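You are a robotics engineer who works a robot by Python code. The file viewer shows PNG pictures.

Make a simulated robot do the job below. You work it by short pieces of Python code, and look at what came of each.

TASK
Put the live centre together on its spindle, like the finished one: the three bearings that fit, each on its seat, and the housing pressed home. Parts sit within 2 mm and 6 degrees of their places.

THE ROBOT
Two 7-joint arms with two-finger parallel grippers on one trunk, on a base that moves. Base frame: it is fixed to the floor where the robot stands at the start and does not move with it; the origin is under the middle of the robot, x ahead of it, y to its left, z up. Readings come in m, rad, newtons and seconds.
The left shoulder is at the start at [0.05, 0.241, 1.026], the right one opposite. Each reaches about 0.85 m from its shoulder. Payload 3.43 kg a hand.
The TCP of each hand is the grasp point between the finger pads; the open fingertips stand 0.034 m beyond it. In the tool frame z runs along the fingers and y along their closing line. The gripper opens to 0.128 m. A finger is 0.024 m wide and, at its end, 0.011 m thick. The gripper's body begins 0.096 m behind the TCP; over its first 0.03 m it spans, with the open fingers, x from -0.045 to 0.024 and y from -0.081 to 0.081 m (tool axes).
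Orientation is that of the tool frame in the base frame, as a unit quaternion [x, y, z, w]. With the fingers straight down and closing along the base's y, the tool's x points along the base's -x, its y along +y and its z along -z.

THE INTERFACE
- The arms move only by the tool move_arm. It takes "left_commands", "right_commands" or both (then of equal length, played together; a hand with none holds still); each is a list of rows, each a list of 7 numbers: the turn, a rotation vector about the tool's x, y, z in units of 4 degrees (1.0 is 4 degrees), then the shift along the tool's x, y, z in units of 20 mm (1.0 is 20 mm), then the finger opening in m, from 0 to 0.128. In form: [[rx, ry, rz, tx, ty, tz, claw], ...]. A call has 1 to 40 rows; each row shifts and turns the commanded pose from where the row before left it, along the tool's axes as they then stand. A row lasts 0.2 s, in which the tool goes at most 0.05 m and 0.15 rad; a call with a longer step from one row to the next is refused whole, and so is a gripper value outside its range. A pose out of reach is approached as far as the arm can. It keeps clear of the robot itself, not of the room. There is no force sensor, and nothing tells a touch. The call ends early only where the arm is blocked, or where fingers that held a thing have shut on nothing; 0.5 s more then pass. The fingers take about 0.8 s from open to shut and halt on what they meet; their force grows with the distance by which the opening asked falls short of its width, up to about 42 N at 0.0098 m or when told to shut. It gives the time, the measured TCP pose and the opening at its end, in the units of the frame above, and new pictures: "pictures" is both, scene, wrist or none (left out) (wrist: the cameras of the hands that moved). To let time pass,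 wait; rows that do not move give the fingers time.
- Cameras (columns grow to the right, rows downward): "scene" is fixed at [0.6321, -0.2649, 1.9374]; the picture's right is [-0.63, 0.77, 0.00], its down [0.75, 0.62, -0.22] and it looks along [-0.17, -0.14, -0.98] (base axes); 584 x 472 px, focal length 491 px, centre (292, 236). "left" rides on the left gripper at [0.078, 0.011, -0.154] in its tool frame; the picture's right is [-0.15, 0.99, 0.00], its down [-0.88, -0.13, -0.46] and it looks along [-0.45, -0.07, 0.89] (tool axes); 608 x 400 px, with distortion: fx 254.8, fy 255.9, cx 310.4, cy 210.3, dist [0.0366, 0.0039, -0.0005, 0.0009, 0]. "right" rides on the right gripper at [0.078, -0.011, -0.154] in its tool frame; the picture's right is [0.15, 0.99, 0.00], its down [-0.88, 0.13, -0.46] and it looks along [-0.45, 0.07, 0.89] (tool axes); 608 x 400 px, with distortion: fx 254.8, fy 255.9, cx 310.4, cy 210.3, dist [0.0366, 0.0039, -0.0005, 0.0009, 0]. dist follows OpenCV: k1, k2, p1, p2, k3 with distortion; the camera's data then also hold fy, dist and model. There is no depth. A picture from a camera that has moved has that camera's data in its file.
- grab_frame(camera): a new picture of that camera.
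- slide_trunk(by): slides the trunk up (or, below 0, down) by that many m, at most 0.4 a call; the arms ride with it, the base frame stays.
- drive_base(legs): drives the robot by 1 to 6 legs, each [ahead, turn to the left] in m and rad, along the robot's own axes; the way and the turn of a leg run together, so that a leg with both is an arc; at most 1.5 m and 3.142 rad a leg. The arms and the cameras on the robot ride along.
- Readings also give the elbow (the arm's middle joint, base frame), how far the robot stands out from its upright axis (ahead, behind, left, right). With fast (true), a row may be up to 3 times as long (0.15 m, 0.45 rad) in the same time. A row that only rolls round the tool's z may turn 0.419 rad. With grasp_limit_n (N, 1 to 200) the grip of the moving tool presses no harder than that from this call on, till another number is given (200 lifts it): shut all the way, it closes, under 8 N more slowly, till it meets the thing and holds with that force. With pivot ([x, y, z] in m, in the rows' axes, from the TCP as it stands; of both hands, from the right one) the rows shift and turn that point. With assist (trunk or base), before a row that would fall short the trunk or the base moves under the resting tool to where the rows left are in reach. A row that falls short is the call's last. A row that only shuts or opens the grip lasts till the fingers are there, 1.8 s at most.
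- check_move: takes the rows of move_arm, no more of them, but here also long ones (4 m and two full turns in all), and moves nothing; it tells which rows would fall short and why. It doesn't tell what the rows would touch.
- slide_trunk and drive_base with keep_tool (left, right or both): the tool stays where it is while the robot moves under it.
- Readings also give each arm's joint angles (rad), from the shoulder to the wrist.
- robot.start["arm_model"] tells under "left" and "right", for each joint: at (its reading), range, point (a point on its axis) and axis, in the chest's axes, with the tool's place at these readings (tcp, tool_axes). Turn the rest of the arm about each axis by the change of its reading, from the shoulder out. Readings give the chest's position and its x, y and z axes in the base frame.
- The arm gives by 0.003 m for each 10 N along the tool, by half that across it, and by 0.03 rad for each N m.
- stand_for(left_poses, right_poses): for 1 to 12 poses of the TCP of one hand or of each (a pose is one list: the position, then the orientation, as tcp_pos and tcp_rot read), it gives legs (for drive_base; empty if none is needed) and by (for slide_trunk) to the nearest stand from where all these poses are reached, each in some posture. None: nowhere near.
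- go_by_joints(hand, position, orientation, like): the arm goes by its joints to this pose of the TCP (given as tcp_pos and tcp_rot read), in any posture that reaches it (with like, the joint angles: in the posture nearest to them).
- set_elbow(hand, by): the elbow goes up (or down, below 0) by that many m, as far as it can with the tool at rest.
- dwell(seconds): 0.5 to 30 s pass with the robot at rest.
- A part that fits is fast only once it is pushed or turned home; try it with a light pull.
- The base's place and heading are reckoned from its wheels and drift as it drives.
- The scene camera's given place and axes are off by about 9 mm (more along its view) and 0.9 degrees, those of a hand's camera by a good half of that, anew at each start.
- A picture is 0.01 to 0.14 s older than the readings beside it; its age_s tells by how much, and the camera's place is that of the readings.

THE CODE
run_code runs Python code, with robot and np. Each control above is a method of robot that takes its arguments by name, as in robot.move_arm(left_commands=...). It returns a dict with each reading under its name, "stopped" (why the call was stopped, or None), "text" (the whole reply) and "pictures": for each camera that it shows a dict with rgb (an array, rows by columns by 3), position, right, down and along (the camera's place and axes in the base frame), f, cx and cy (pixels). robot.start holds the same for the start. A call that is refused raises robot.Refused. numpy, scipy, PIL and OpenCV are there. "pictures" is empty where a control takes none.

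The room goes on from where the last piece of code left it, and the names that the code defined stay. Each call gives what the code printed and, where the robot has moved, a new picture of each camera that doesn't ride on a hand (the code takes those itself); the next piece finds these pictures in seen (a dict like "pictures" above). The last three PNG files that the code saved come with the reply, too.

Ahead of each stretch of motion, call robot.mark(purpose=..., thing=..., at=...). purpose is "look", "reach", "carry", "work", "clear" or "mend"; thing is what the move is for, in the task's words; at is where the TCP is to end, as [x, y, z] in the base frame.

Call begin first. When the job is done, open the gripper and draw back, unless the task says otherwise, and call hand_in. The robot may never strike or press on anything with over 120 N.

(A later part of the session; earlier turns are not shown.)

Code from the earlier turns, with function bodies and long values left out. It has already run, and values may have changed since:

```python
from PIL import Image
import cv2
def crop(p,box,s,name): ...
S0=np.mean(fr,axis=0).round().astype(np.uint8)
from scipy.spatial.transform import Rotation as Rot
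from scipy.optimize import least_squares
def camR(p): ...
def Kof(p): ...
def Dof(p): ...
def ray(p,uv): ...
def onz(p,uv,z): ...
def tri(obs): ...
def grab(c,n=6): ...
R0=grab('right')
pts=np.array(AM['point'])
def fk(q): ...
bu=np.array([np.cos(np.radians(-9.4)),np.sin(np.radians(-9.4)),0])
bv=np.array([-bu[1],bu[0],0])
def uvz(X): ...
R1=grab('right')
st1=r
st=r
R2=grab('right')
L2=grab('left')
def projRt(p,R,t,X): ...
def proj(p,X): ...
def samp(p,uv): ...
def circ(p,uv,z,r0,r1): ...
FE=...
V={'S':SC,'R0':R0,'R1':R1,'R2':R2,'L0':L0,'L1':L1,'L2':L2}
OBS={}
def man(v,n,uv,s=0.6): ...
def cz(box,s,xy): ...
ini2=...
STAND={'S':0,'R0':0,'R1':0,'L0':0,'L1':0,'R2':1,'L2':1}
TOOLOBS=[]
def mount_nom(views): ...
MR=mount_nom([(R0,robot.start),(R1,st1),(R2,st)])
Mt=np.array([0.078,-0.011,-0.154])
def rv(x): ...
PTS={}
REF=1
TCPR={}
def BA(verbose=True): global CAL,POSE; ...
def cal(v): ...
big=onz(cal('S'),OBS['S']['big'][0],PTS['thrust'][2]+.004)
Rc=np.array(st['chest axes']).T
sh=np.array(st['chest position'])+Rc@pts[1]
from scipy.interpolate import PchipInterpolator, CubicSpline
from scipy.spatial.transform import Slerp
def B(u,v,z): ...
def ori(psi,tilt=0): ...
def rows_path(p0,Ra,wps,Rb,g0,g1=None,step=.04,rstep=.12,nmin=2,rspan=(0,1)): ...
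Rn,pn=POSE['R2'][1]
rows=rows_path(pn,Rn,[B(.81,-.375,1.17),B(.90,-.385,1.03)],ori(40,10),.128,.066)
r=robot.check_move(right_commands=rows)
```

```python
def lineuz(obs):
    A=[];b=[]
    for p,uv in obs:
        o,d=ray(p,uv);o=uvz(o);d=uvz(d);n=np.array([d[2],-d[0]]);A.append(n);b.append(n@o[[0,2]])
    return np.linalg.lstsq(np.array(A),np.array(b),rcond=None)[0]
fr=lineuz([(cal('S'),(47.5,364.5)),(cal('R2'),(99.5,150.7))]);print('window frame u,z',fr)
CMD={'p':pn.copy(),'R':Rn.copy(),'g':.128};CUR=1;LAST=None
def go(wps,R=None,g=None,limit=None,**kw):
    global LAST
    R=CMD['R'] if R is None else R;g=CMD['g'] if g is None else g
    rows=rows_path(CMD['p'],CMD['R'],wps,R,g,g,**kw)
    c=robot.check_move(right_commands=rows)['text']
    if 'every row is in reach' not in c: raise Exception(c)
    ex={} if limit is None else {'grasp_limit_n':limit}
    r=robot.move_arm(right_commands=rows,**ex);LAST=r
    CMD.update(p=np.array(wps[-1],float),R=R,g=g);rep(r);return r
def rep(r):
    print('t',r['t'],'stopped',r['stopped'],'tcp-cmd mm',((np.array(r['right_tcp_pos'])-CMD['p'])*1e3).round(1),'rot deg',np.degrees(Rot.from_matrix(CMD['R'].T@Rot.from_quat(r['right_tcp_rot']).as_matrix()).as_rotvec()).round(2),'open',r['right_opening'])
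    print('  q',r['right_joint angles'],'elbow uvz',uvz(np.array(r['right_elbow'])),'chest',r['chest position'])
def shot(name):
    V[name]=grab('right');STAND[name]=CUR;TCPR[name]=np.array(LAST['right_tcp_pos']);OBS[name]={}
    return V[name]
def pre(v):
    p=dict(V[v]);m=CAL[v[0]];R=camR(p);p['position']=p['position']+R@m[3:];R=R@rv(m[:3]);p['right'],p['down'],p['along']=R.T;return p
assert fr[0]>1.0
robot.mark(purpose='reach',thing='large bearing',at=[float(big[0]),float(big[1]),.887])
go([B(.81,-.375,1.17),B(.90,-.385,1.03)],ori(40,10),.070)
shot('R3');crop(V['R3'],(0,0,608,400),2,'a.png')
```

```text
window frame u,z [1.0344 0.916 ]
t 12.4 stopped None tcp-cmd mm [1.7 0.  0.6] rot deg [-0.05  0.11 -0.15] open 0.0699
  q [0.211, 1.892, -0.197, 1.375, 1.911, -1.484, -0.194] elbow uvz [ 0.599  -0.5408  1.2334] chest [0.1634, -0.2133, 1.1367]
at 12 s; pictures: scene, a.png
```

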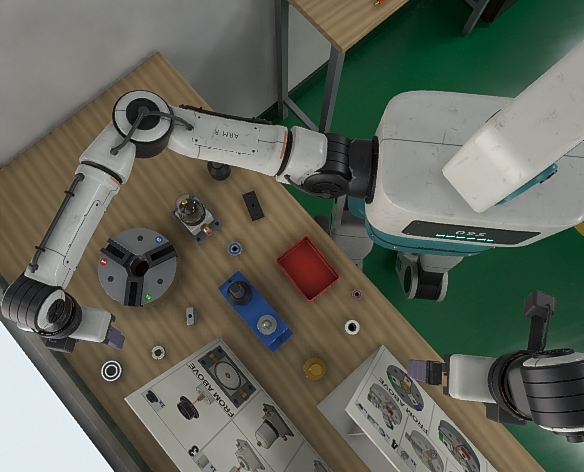

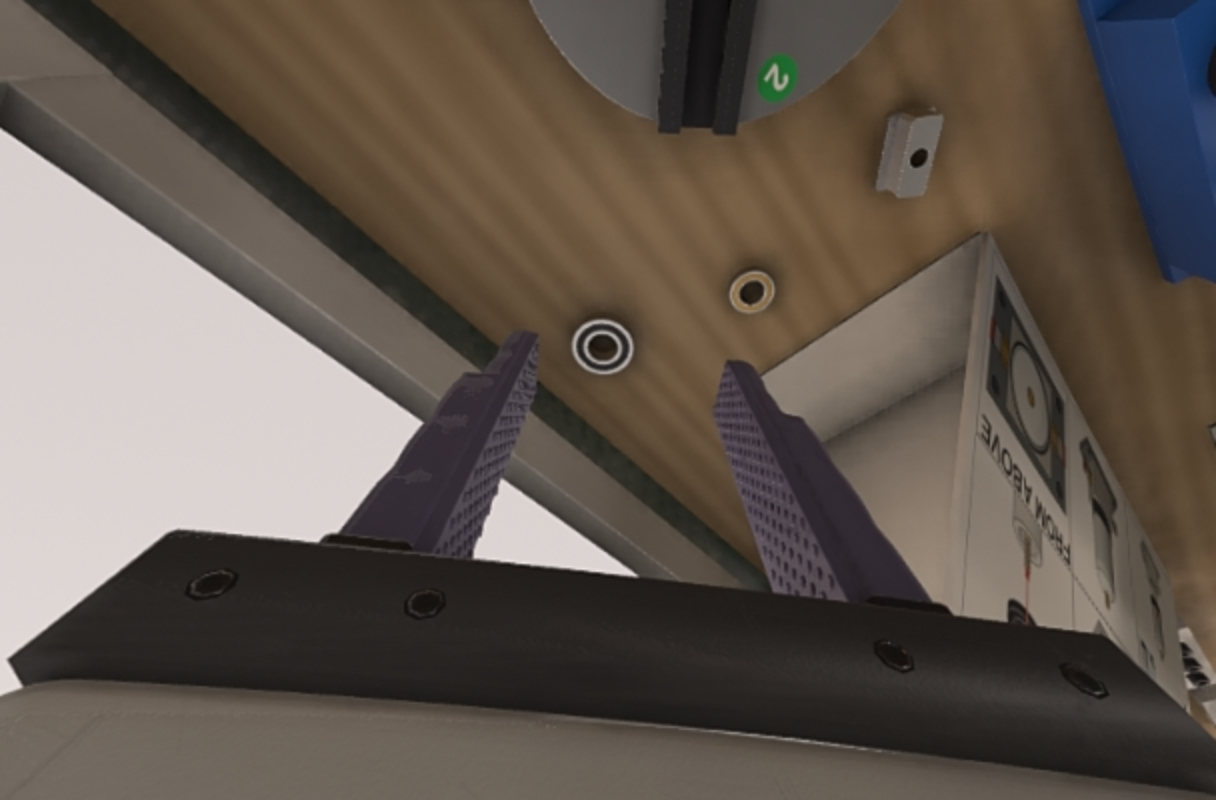

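```python
def find(v,names,s=.25):
    p=pre(v)
    for n in names:
        uv=proj(p,PTS[n])[0];u,e=circ(p,uv,PTS[n][2],*FE[n][1:]);OBS[v][n]=(u,s);print(v,n,u.round(1),(u-uv).round(1),round(e,1))
PTS['big']=big
FE['big']=(.861,.012,.021);FE['thrust']=(.857,.006,.015)
find('R3',['big','thrust','l2','blk'])
man('R3','cdot',(515,198.5),.5)
BA()
def rect(p,X,half,name=None,n=600):
    g=np.linspace(-half,half,n);U,W=np.meshgrid(g,g)
    Xs=X+U.reshape(-1,1)*bv+W.reshape(-1,1)*bu
    uv=proj(p,Xs).reshape(n,n,2).astype(np.float32)
    im=cv2.remap(p['rgb'],uv[...,0],uv[...,1],cv2.INTER_CUBIC)
    if name: Image.fromarray(im).save(name)
    return im
Image.fromarray(np.hstack([rect(cal('R3'),PTS['big'],.03),rect(cal('R3'),PTS['thrust'],.03)])).save('a.png')
crop(V['R3'],(275,125,400,200),9,'b.png')
```

```text
R3 big [304.  173.3] [1.4 0.4] 50.3
R3 thrust [375.4 146. ] [-1.7  1. ] 12.9
R3 l2 [388.   38.9] [-1.6  1.9] 6.4
R3 blk [459.   78.7] [-2.1  1.4] 5.2
S 20 rms 0.29 [('big', array([ 0.8, -0.4])), ('b1', array([0.9, 1. ]))] 
R0 3 rms 0.10 [] [ 0.5  0.2  0.3 -0.   0.3  0.4]
L0 5 rms 0.09 [] [ 0.6  0.1  0.2 -0.   0.2 -0.1]
R2 17 rms 0.14 [] [ 0.5 -0.  -0.3 -0.3  0.4  0.2]
L2 10 rms 0.21 [('cdot', array([-0.6,  0.4]))] [ 0.4  0.2  0.5 -0.   0.2  0. ]
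R1 4 rms 0.09 [] [ 0.2  0.1  0.4 -0.5  0.3 -0.2]
L1 9 rms 0.13 [] [-1.   0.1 -0.8 -0.1 -0.3  0.1]
R3 5 rms 0.15 [] [-0.2  0.4  0.3 -0.3  0.1 -0.2]
tip [ 0.2 -0.1]
tip [ 0.1 -0.3]
tip [0.  0.2]
tip [-0.3  0.2]
R [-7.1 -6.6  2.2 -2.3  0.5  7.2] +- [2.7 3.1 2.7 0.7 0.7 1. ]
L [ 5.9  3.5  3.4 -0.9 -1.7 -1.2] +- [2.6 4.1 3.3 2.4 1.9 2.1]
S [-3.5 15.6  7.1 11.9  3.5  3.3] +- [4.3 3.8 3.5 4.2 4.5 2.6]
fw [1.8] +- [0.3]
fz [-0.2] +- [0.7]
('st', 0) [-8.1 -2.1 14.8] +- [1.8 1.6 2. ]
('p', 'b1') [ 593.5 -428.1  855.7] +- [1.  1.2 2.2]
('p', 'b2') [ 618.7 -263.9  856.8] +- [1.2 1.5 2.1]
('p', 'big') [ 892.8 -495.7  860.4] +- [1.2 1.  2.4]
('p', 'blk') [ 703.7 -444.1  871.6] +- [0.9 1.  1.8]
('p', 'blue') [ 531.6 -470.3  856.3] +- [1.  1.2 2. ]
('p', 'cbot') [ 697.8 -370.   851.5] +- [1.3 1.4 2.9]
('p', 'cdot') [ 740.3 -299.6  907.4] +- [1.  1.3 1.7]
('p', 'ctop') [ 848.  -392.5 1109.4] +- [1.8 1.1 2.5]
('p', 'flange') [ 613.4 -304.5  901.6] +- [1.1 1.3 2.3]
('p', 'ftop') [ 599.7 -387.8 1024.8] +- [0.9 1.  1.9]
('p', 'h1') [ 647.  -630.5  903.1] +- [0.9 1.2 2.2]
('p', 'h2') [ 750.3 -618.3  902.4] +- [1.2 1.4 3.9]
('p', 'h3') [ 688.  -534.9  902.7] +- [1.  1.1 3.9]
('p', 'l1') [ 733.3 -654.2  903.5] +- [1.  1.2 2.4]
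('p', 'l2') [ 728.  -531.7  902.7] +- [0.7 0.8 2.2]
('p', 'l3') [ 624.1 -597.6  903.7] +- [0.9 1.1 2.2]
('p', 'pl') [ 428.8 -504.3  854.5] +- [1.2 1.4 2.1]
('p', 'red') [ 437.2 -197.3  858.6] +- [1.6 1.7 2.1]
('p', 'thrust') [ 806.5 -447.5  854. ] +- [0.9 1.1 2. ]
('p', 'white') [ 502.8 -164.2  888.9] +- [1.5 1.7 2. ]
at 12 s; pictures: a.png, b.png
```

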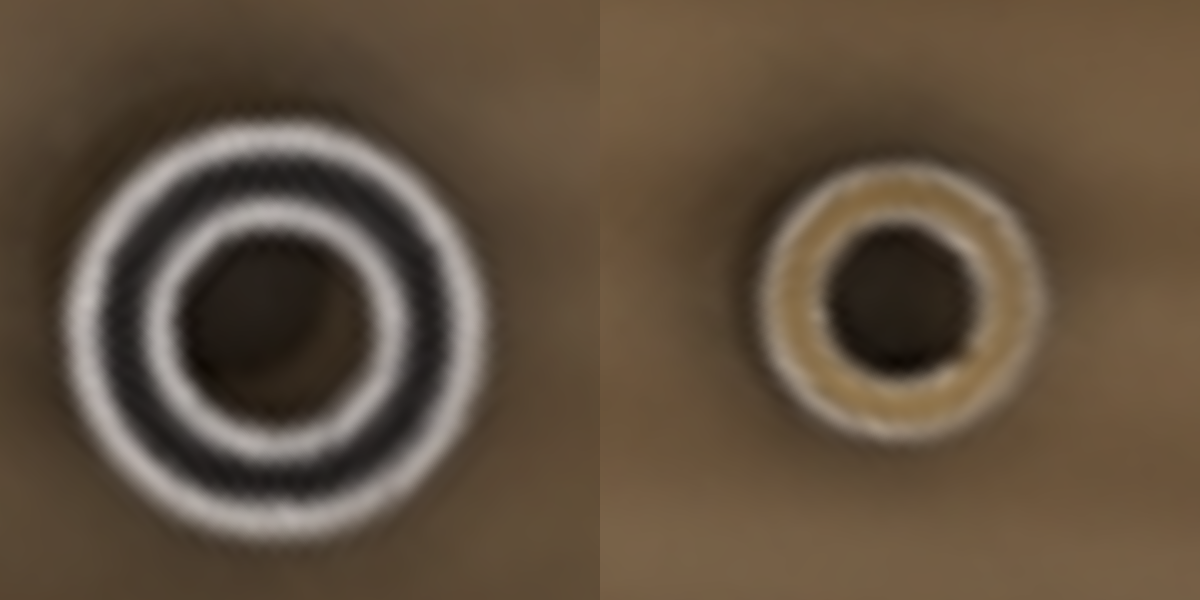

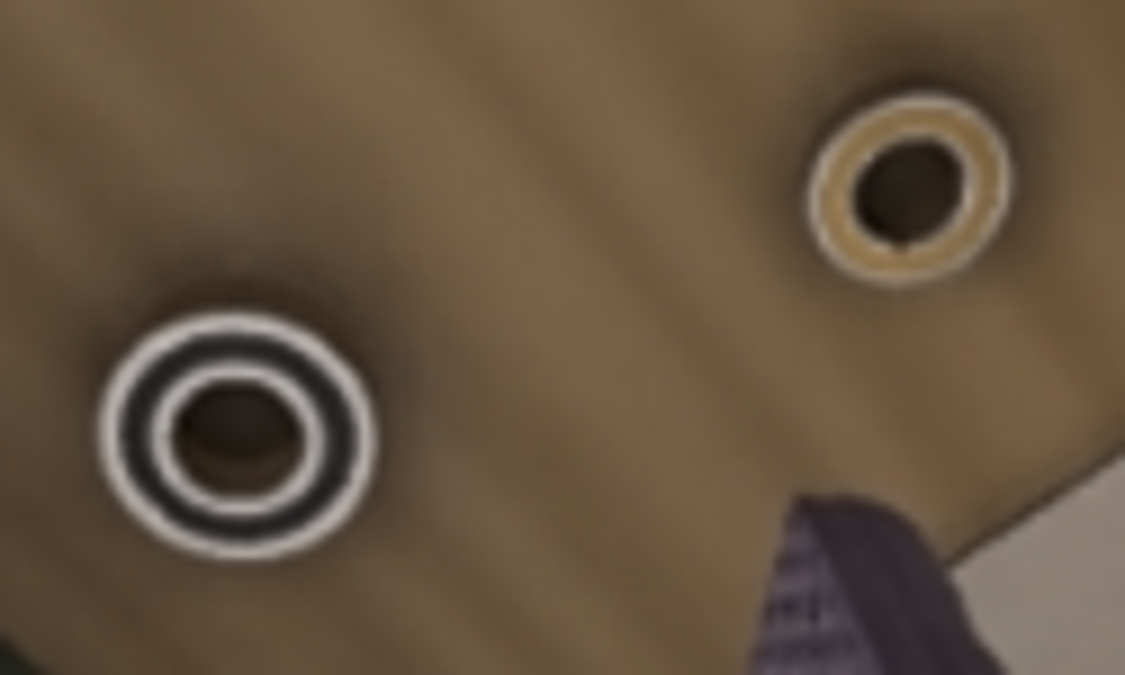

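```python
def circ(p,uv,z,r0,r1,search=4):
    X=onz(p,uv,z);R=camR(p)
    rr=np.linspace(r0,r1,14);th=np.linspace(0,2*np.pi,64,endpoint=False)
    G=np.stack([np.outer(rr,np.cos(th)),np.outer(rr,np.sin(th)),np.zeros((14,64))],-1).reshape(-1,3)
    def vals(d): return samp(p,projRt(p,R,p['position'],X+G+[d[0]*1e-3,d[1]*1e-3,0])).reshape(14,64,3)
    def f(d):
        v=vals(d);return (v[:,:32]-v[:,32:]).ravel()
    def sc(d):
        v=vals(d);return np.mean((v[:,:32]-v[:,32:])**2)/(v.mean(1).var(0).mean()+5)
    g=np.arange(-search,search+.1,.7);d0=min([(a,b) for a in g for b in g],key=sc)
    s=least_squares(f,d0,loss='soft_l1',f_scale=15)
    return proj(p,X+[s.x[0]*1e-3,s.x[1]*1e-3,0])[0],np.sqrt(np.mean(s.fun**2))
def brief(names,last=2):
    import io,contextlib
    b=io.StringIO()
    with contextlib.redirect_stdout(b): BA()
    vs=list(OBS)[-last:]
    for l in b.getvalue().split('\n'):
        if l.startswith('R [') or l.startswith("('st") or any(l.startswith(v+' ') for v in vs) or any(l.startswith("('p', '%s')"%n) for n in names): print(l)
find('R3',['big'],.15);brief(['big','thrust','flange'])
Rg=ori(40,10);tz=Rg[:,2]
def tcp_for(tip,R): return tip-R[:,2]*.034
tip=PTS['big']+[0,0,.022]
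print(tcp_for(tip,Rg))
assert abs(PTS['big'][2]-.858)<.005
CMD['p']=POSE['R3'][1][1].copy()
go([tcp_for(tip,Rg)],Rg,.062,step=.03)
shot('R4');crop(V['R4'],(0,0,608,400),2,'a.png')
find('R4',['big','thrust'],.15);brief(['big','thrust','flange'])
crop(V['R4'],(250,120,380,220),9,'b.png')
```

```text
R3 big [300.9 173.5] [-3.1  0.4] 7.4
L1 9 rms 0.14 [] [-0.7  0.1 -0.7 -0.1 -0.3  0. ]
R3 5 rms 0.05 [] [-0.1  0.6  0.3 -0.4  0.1 -0.3]
R [ -6.8 -10.    1.9  -1.5   0.6   7.1] +- [2.7 3.  2.7 0.7 0.7 1. ]
('st', 0) [-6.8 -1.9 14.9] +- [1.8 1.6 2. ]
('p', 'big') [ 895.8 -498.6  859.5] +- [1.2 1.  2.2]
('p', 'flange') [ 614.1 -305.6  902.4] +- [1.1 1.2 2.3]
('p', 'thrust') [ 806.5 -448.7  856. ] +- [0.9 1.  1.9]
[ 0.8907 -0.5016  0.915 ]
t 14.1 stopped None tcp-cmd mm [-0.2  1.9 -0.3] rot deg [-0.05  0.11 -0.15] open 0.0618
  q [-0.634, 1.915, 0.246, 1.15, 2.056, -1.157, -0.286] elbow uvz [ 0.654  -0.4803  1.212 ] chest [0.1635, -0.2133, 1.1367]
R4 big [313.9 171.4] [-0.4 -1.4] 7.4
R4 thrust [443.6 123.5] [-0.6 -1.9] 14.7
R3 5 rms 0.06 [] [-0.4  1.   0.6 -0.6  0.  -0.4]
R4 2 rms 0.02 [] [ 0.6 -0.1  0.   0.   0.6  0.2]
R [-4.9 -9.5  2.1 -1.6  0.9  7.1] +- [2.2 2.4 2.7 0.6 0.6 1. ]
('st', 0) [-6.7 -2.2 14.8] +- [1.6 1.6 2. ]
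('p', 'big') [ 895.3 -498.9  859.1] +- [0.9 0.7 1.9]
('p', 'flange') [ 613.6 -305.8  902.3] +- [0.9 1.1 2.1]
('p', 'thrust') [ 805.9 -449.   855.5] +- [0.6 0.8 1.5]
at 14 s; pictures: scene, a.png, b.png
```

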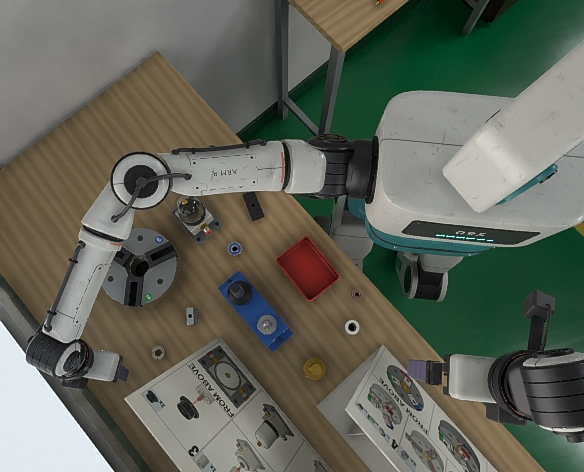

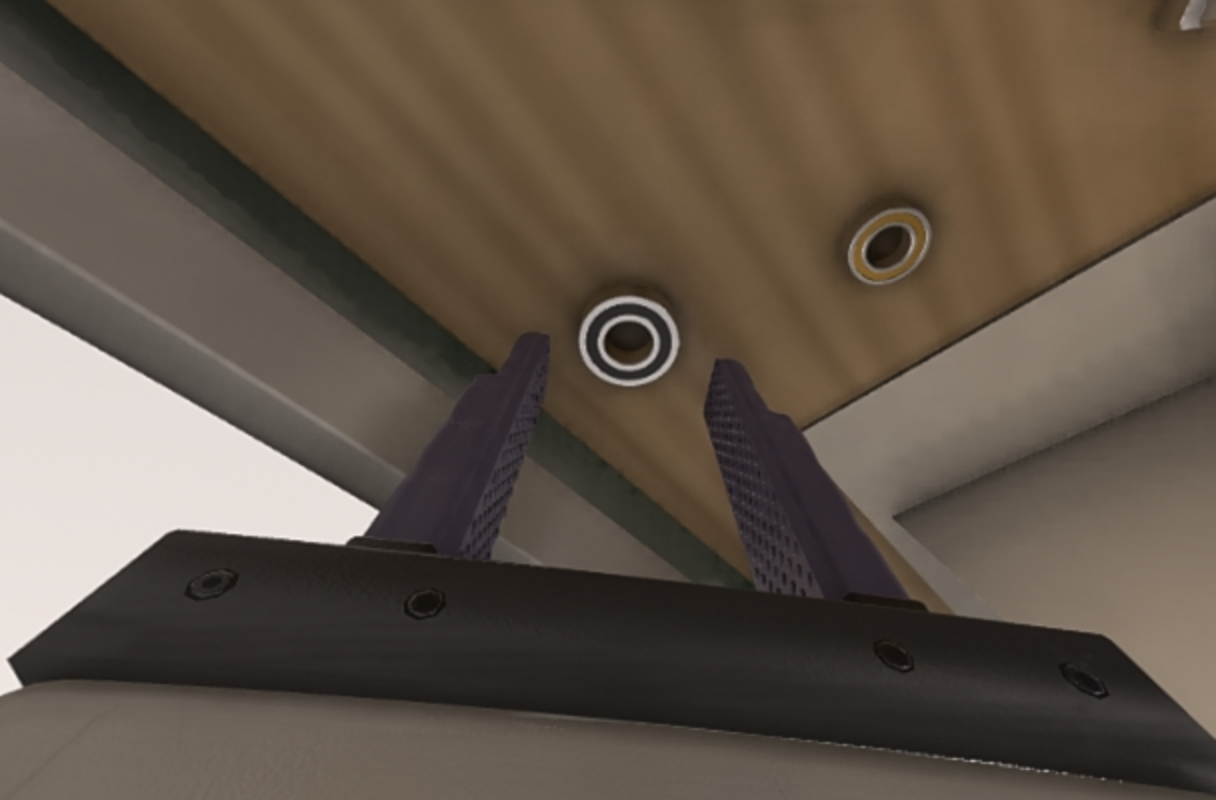

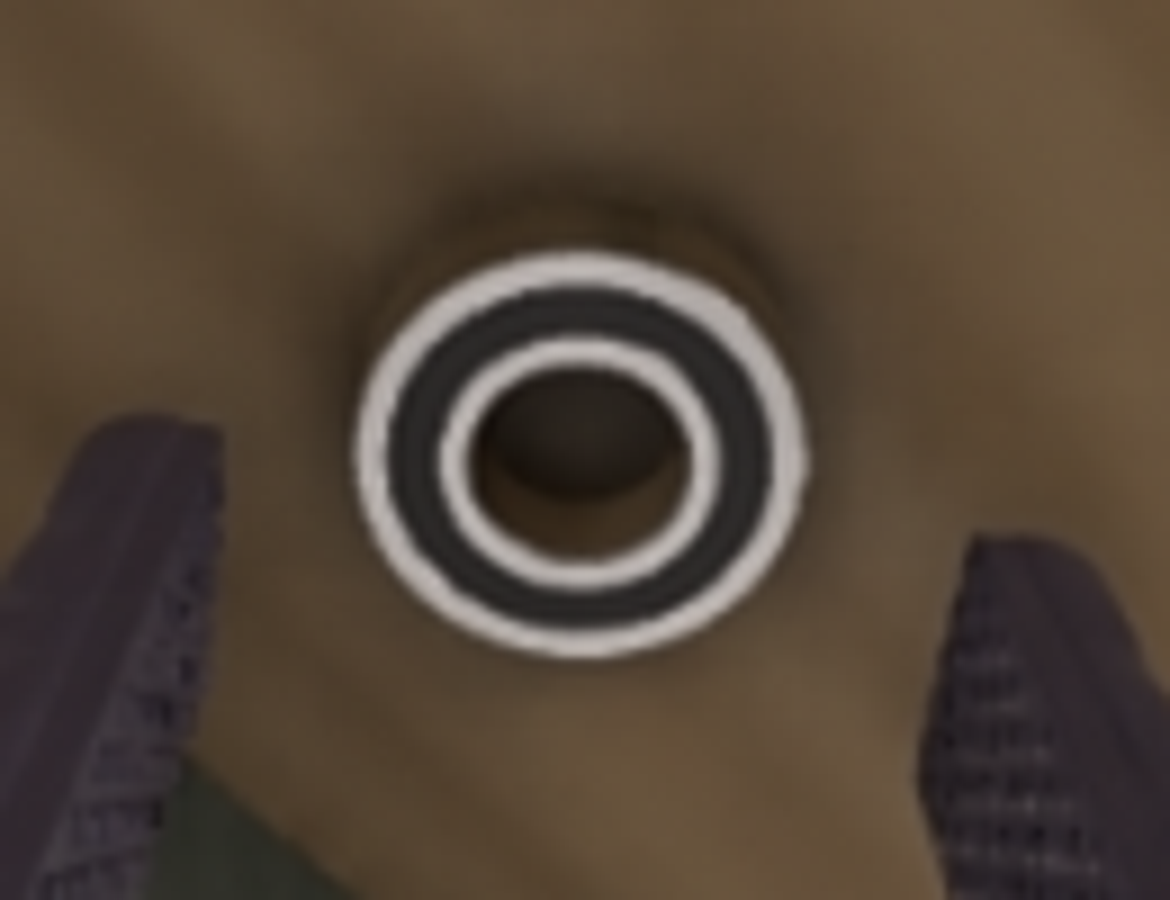

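```python
def edges(p,X,r,pol,w=.0015,N=np.array([0,0,1.]),th=None,ch=(1/3,1/3,1/3),minc=8):
    th=np.linspace(0,2*np.pi,72,endpoint=False) if th is None else th
    e1=np.array([1.,0,0]);e1=e1-N*(N@e1);e1/=np.linalg.norm(e1);e2=np.cross(N,e1)
    rr=np.linspace(r-w,r+w,41);out=[];R=camR(p)
    for a in th:
        d=np.cos(a)*e1+np.sin(a)*e2
        v=samp(p,projRt(p,R,p['position'],X+np.outer(rr,d)))@np.array(ch)
        g=np.gradient(v,rr)*1e-3;g=np.abs(g) if pol==0 else g*pol;i=np.argmax(g)
        if 0<i<40 and g[i]>minc:
            o=.5*(g[i-1]-g[i+1])/(g[i-1]-2*g[i]+g[i+1]);out.append(projRt(p,R,p['position'],X+(rr[i]+o*(rr[1]-rr[0]))*d)[0])
    return np.array(out)
def rays(p,uv):
    n=cv2.undistortPoints(np.array(uv,float).reshape(-1,1,2),Kof(p),Dof(p))[:,0];return np.c_[n,np.ones(len(n))]@camR(p).T
def fitring(p,X,spec,tilt=False,it=2,ch=(1/3,1/3,1/3),w=.0012):
    X=X.copy();rs=np.array([s[0] for s in spec]);N=np.array([0,0,1.]);o=p['position']
    for k in range(it):
        D=[rays(p,edges(p,X,r,s[1],w=w,N=N,ch=s[2] if len(s)>2 else ch)) for r,s in zip(rs,spec)]
        def f(x):
            C=np.array([x[0],x[1],X[2]]);n=np.array([x[2],x[3],1.]) if tilt else np.array([0,0,1.]);n=n/np.linalg.norm(n)
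            return np.concatenate([(np.linalg.norm(o+d*((C-o)@n/(d@n))[:,None]-C,axis=1)-r)*1e3 for d,r in zip(D,x[4:])]+[x[2:4]*.01])
        s=least_squares(f,np.r_[X[:2],N[:2],rs],loss='soft_l1',f_scale=.1,x_scale=.001)
        X[:2]=s.x[:2];rs=s.x[4:]
        if tilt: N=np.array([s.x[2],s.x[3],1]);N/=np.linalg.norm(N)
    return X,rs*2e3,np.degrees(N[:2]),np.sqrt(np.mean(s.fun**2))
BIG=[(.0105,1),(.013,-1),(.018,1),(.021,-1)];THR=[(.0078,1),(.014,-1)]
for v in ['R3','R4']:
    print(v,fitring(cal(v),PTS['big'],BIG),fitring(cal(v),PTS['big'],BIG,True)[2])
    print(v,fitring(cal(v),PTS['thrust'],THR),fitring(cal(v),PTS['thrust'],THR,True)[2])
def overlay(p,box,s,circles,name,pts=()):
    im=np.array(Image.fromarray(p['rgb']).crop(box).resize(((box[2]-box[0])*s,(box[3]-box[1])*s),Image.BICUBIC))
    im=(255*(im/255.)**.7).astype(np.uint8)
    th=np.linspace(0,2*np.pi,48,endpoint=False)
    for X,r,col in circles:
        for q in (proj(p,X+r*np.c_[np.cos(th),np.sin(th),0*th])-box[:2]+.5)*s: cv2.circle(im,(int(q[0]),int(q[1])),1,col,-1)
    for X in pts:
        q=(proj(p,X)[0]-box[:2]+.5)*s;cv2.drawMarker(im,(int(q[0]),int(q[1])),(255,0,255),cv2.MARKER_CROSS,12)
    if name: Image.fromarray(im).save(name)
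    return im
Z=np.array([0,0,1.]);G_=(0,255,0);R_=(255,0,0);Y_=(255,255,0)
X=PTS['big'];T=PTS['thrust']
overlay(cal('R4'),(275,135,355,205),13,[(X,.021,G_),(X-.012*Z,.021,R_),(X-.012*Z,.0103,R_)],'a.png')
overlay(cal('R4'),(410,90,480,150),14,[(T,.014,G_),(T-.009*Z,.014,R_),(T-.009*Z,.0078,R_)],'b.png')
```

```text
R3 (array([ 0.8953, -0.4989,  0.8591]), array([20.4122, 26.1934, 35.5536, 41.6319]), array([0., 0.]), np.float64(0.12256715719060225)) [-0.2709 -0.3387]
R3 (array([ 0.8059, -0.4489,  0.8555]), array([15.1581, 27.8581]), array([0., 0.]), np.float64(0.15183899517311053)) [-0.1055 -1.4768]
R4 (array([ 0.8952, -0.4989,  0.8591]), array([20.8758, 25.9231, 35.7887, 41.5074]), array([0., 0.]), np.float64(0.1069962450572778)) [-0.1704 -0.1557]
R4 (array([ 0.8058, -0.449 ,  0.8555]), array([15.3161, 27.7479]), array([0., 0.]), np.float64(0.16855326345928404)) [-0.0224 -0.3214]
at 14 s; pictures: a.png, b.png
```

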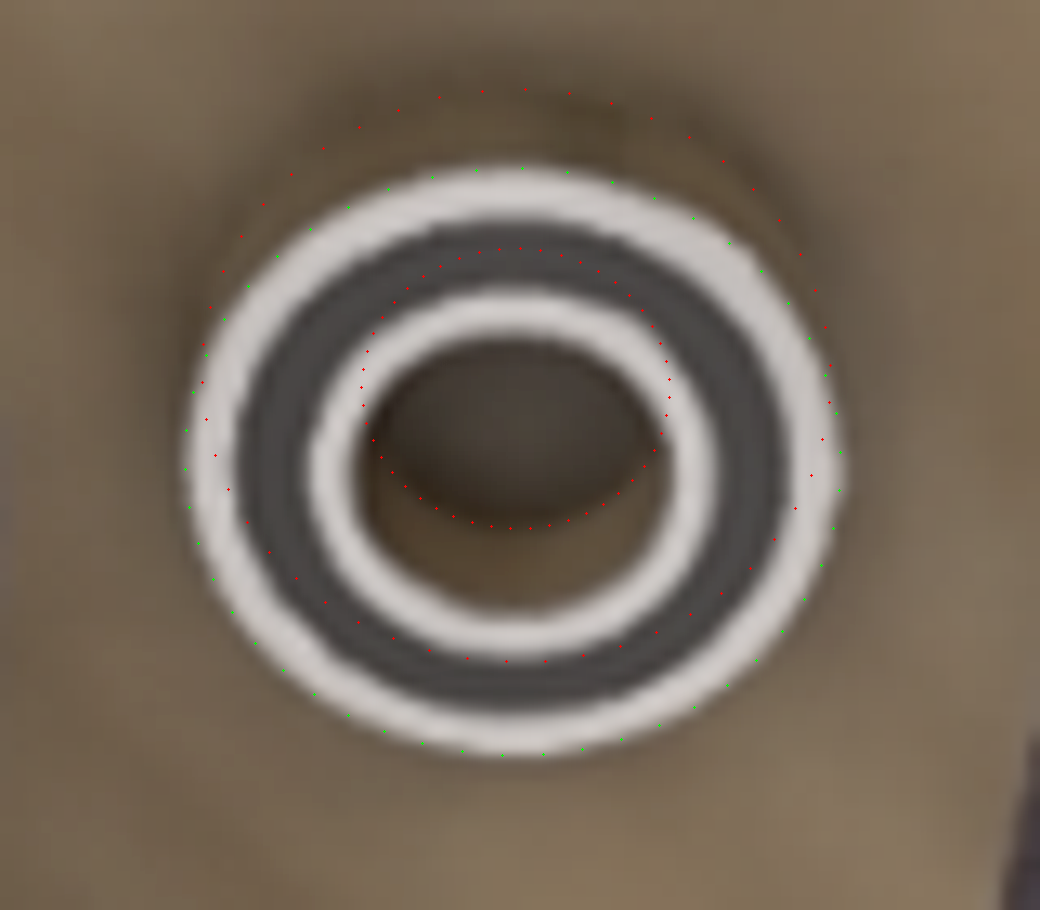

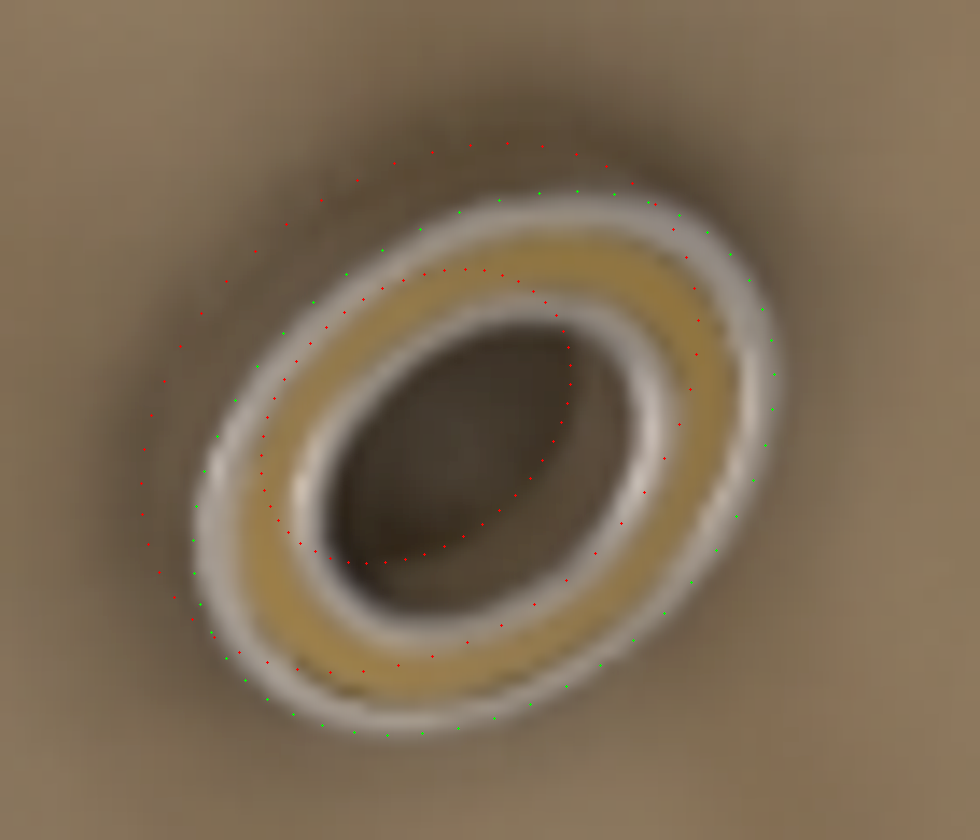

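```python
def grip(g,limit=None):
    global LAST
    ex={} if limit is None else {'grasp_limit_n':limit}
    r=robot.move_arm(right_commands=[[0,0,0,0,0,0,g]],**ex);LAST=r;CMD['g']=g;rep(r);return r
print((POSE['R4'][1][1]-CMD['p'])*1e3)
CMD['p']=POSE['R4'][1][1].copy()
tip=PTS['big']+[0,0,-.008]
go([tcp_for(tip,Rg)],step=.012)
grip(0.0,20)
shot('R5');crop(V['R5'],(250,135,380,235),9,'a.png')
p=pre('R5');u,e=circ(p,proj(p,PTS['big'])[0],*FE['big']);X=onz(p,u,PTS['big'][2]);print(u,e,fitring(p,X,BIG),fitring(p,X,BIG,True))
```

```text
[ 0.2864  1.1126 -0.2771]
t 15.3 stopped None tcp-cmd mm [-1.7  0.9  0.7] rot deg [ 0.1   0.04 -0.13] open 0.0618
  q [-0.707, 1.899, 0.255, 1.162, 2.061, -1.084, -0.288] elbow uvz [ 0.6577 -0.4815  1.2052] chest [0.1632, -0.2133, 1.1367]
t 17.3 stopped None tcp-cmd mm [-2.2  1.2  0.7] rot deg [ 0.09  0.03 -0.16] open 0.0403
  q [-0.702, 1.897, 0.253, 1.168, 2.056, -1.084, -0.283] elbow uvz [ 0.6579 -0.4816  1.202 ] chest [0.1633, -0.2133, 1.1367]
[313.6782 194.7105] 13.53571416587162 (array([ 0.895 , -0.4986,  0.8591]), array([20.9543, 25.9831, 35.9483, 41.6154]), array([0., 0.]), np.float64(0.09480259776199138)) (array([ 0.895 , -0.4986,  0.8591]), array([20.8925, 25.9007, 35.851 , 41.5008]), array([-0.2963, -0.4229]), np.float64(0.08635604166938192))
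at 17 s; pictures: scene, a.png
```

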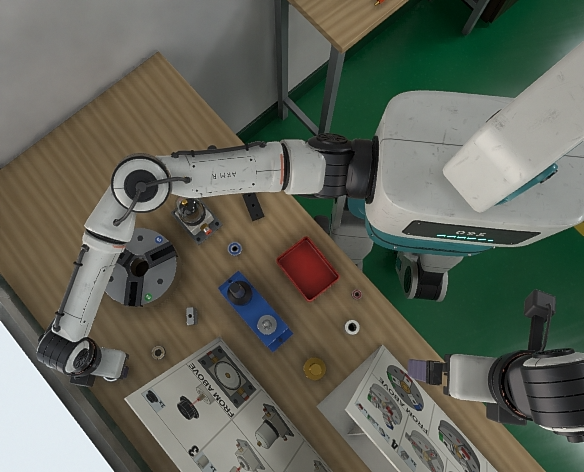

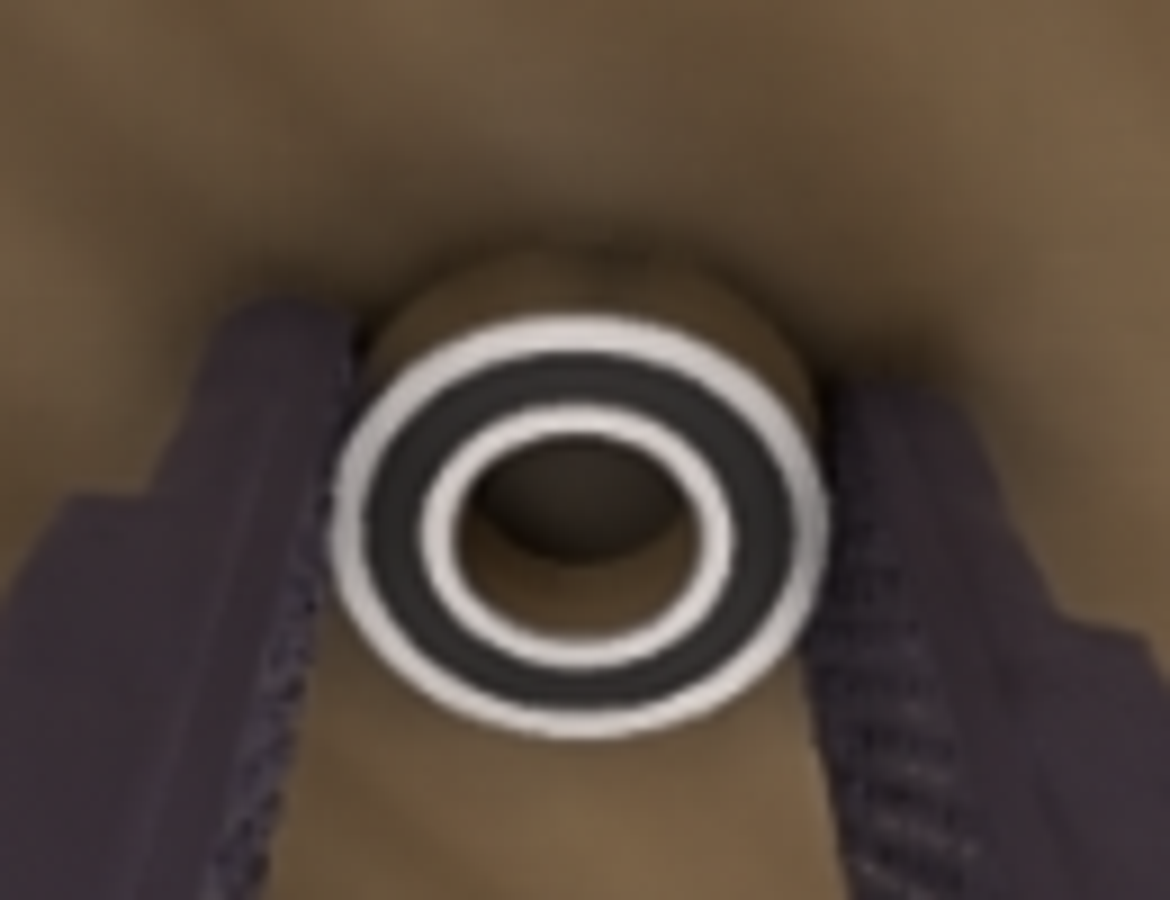

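```python
man('L2','stop',cz((0,50),6,(808,470)),.5);man('R2','stop',cz((290,70),9,(680,792)),.8);man('R1','stop',(344,283.3),.6)
OBS['R5']['thrust']=None;del OBS['R5']['thrust']
find('R5',['thrust'],.15);brief(['stop','flange','big'])
def inhand(v,X):
    R,t=POSE[v][1];return R.T@(X-t)
Xh=fitring(cal('R5'),onz(cal('R5'),u,PTS['big'][2]),BIG)[0];H=inhand('R5',Xh);print('ring top centre in tool',H)
F=PTS['flange']
for psi in [40,60,70]:
    R=ori(psi,10)
    rows=rows_path(CMD['p'],CMD['R'],[B(.945,-.352,.955),B(.83,-.335,1.035),B(.735,-.26,1.055),F+[0,0,.11]-R@H],R,0,step=.04,rspan=(.3,1))
    rows+=rows_path(F+[0,0,.11]-R@H,R,[F+[0,0,.008]-R@H],R,0)
    print(psi,len(rows),robot.check_move(right_commands=rows)['text'])
```

```text
R5 thrust [459.2 143.4] [-0.5 -0.5] 18.7
R4 2 rms 0.02 [] [ 0.7 -0.   0.  -0.   0.6  0.2]
R5 1 rms 0.01 [] [ 0.4 -0.   0.3 -0.1  0.5  0. ]
R [-4.4 -9.4  1.9 -1.7  1.   7.1] +- [2.  2.3 2.7 0.6 0.6 1. ]
('st', 0) [-6.5 -2.4 14.9] +- [1.5 1.6 1.9]
('p', 'big') [ 895.1 -498.8  859.2] +- [0.9 0.7 1.9]
('p', 'flange') [ 613.4 -306.   902.5] +- [0.9 1.1 2.1]
('p', 'stop') [ 614.2 -307.5  933.6] +- [1.2 1.3 2.2]
ring top centre in tool [-0.0031  0.0001  0.0267]
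40 19 every row is in reach
60 19 every row is in reach
70 19 every row is in reach
at 17 s; pictures: scene
```

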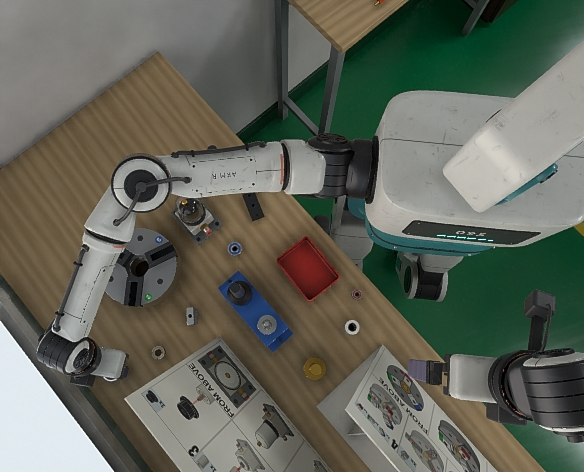

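```python
CMD['p']=POSE['R5'][1][1].copy()
Rp=ori(65,10)
robot.mark(purpose='carry',thing='large bearing',at=[float(x) for x in F+[0,0,.012]-Rp@H])
go([B(.945,-.352,.955),B(.83,-.335,1.035),B(.735,-.26,1.055),F+[0,0,.105]-Rp@H],Rp,step=.04,rspan=(.3,1))
shot('R6');crop(V['R6'],(0,0,608,400),2,'a.png');crop(V['R6'],(255,110,375,235),9,'b.png')
V['L6']=grab('left');crop(V['L6'],(0,40,240,190),5,'c.png');print(V['L6']['position'],L2['position'])
```

```text
t 20.7 stopped None tcp-cmd mm [-1.3  2.  -0.7] rot deg [-0.08 -0.16  0.11] open 0.0401
  q [0.274, 2.03, 0.035, 2.32, 2.065, -1.333, 0.305] elbow uvz [ 0.5769 -0.539   1.2727] chest [0.1635, -0.2133, 1.1368]
[ 0.4178 -0.0665  1.3939] [ 0.4178 -0.0669  1.3939]
at 21 s; pictures: scene, a.png, b.png, c.png
```

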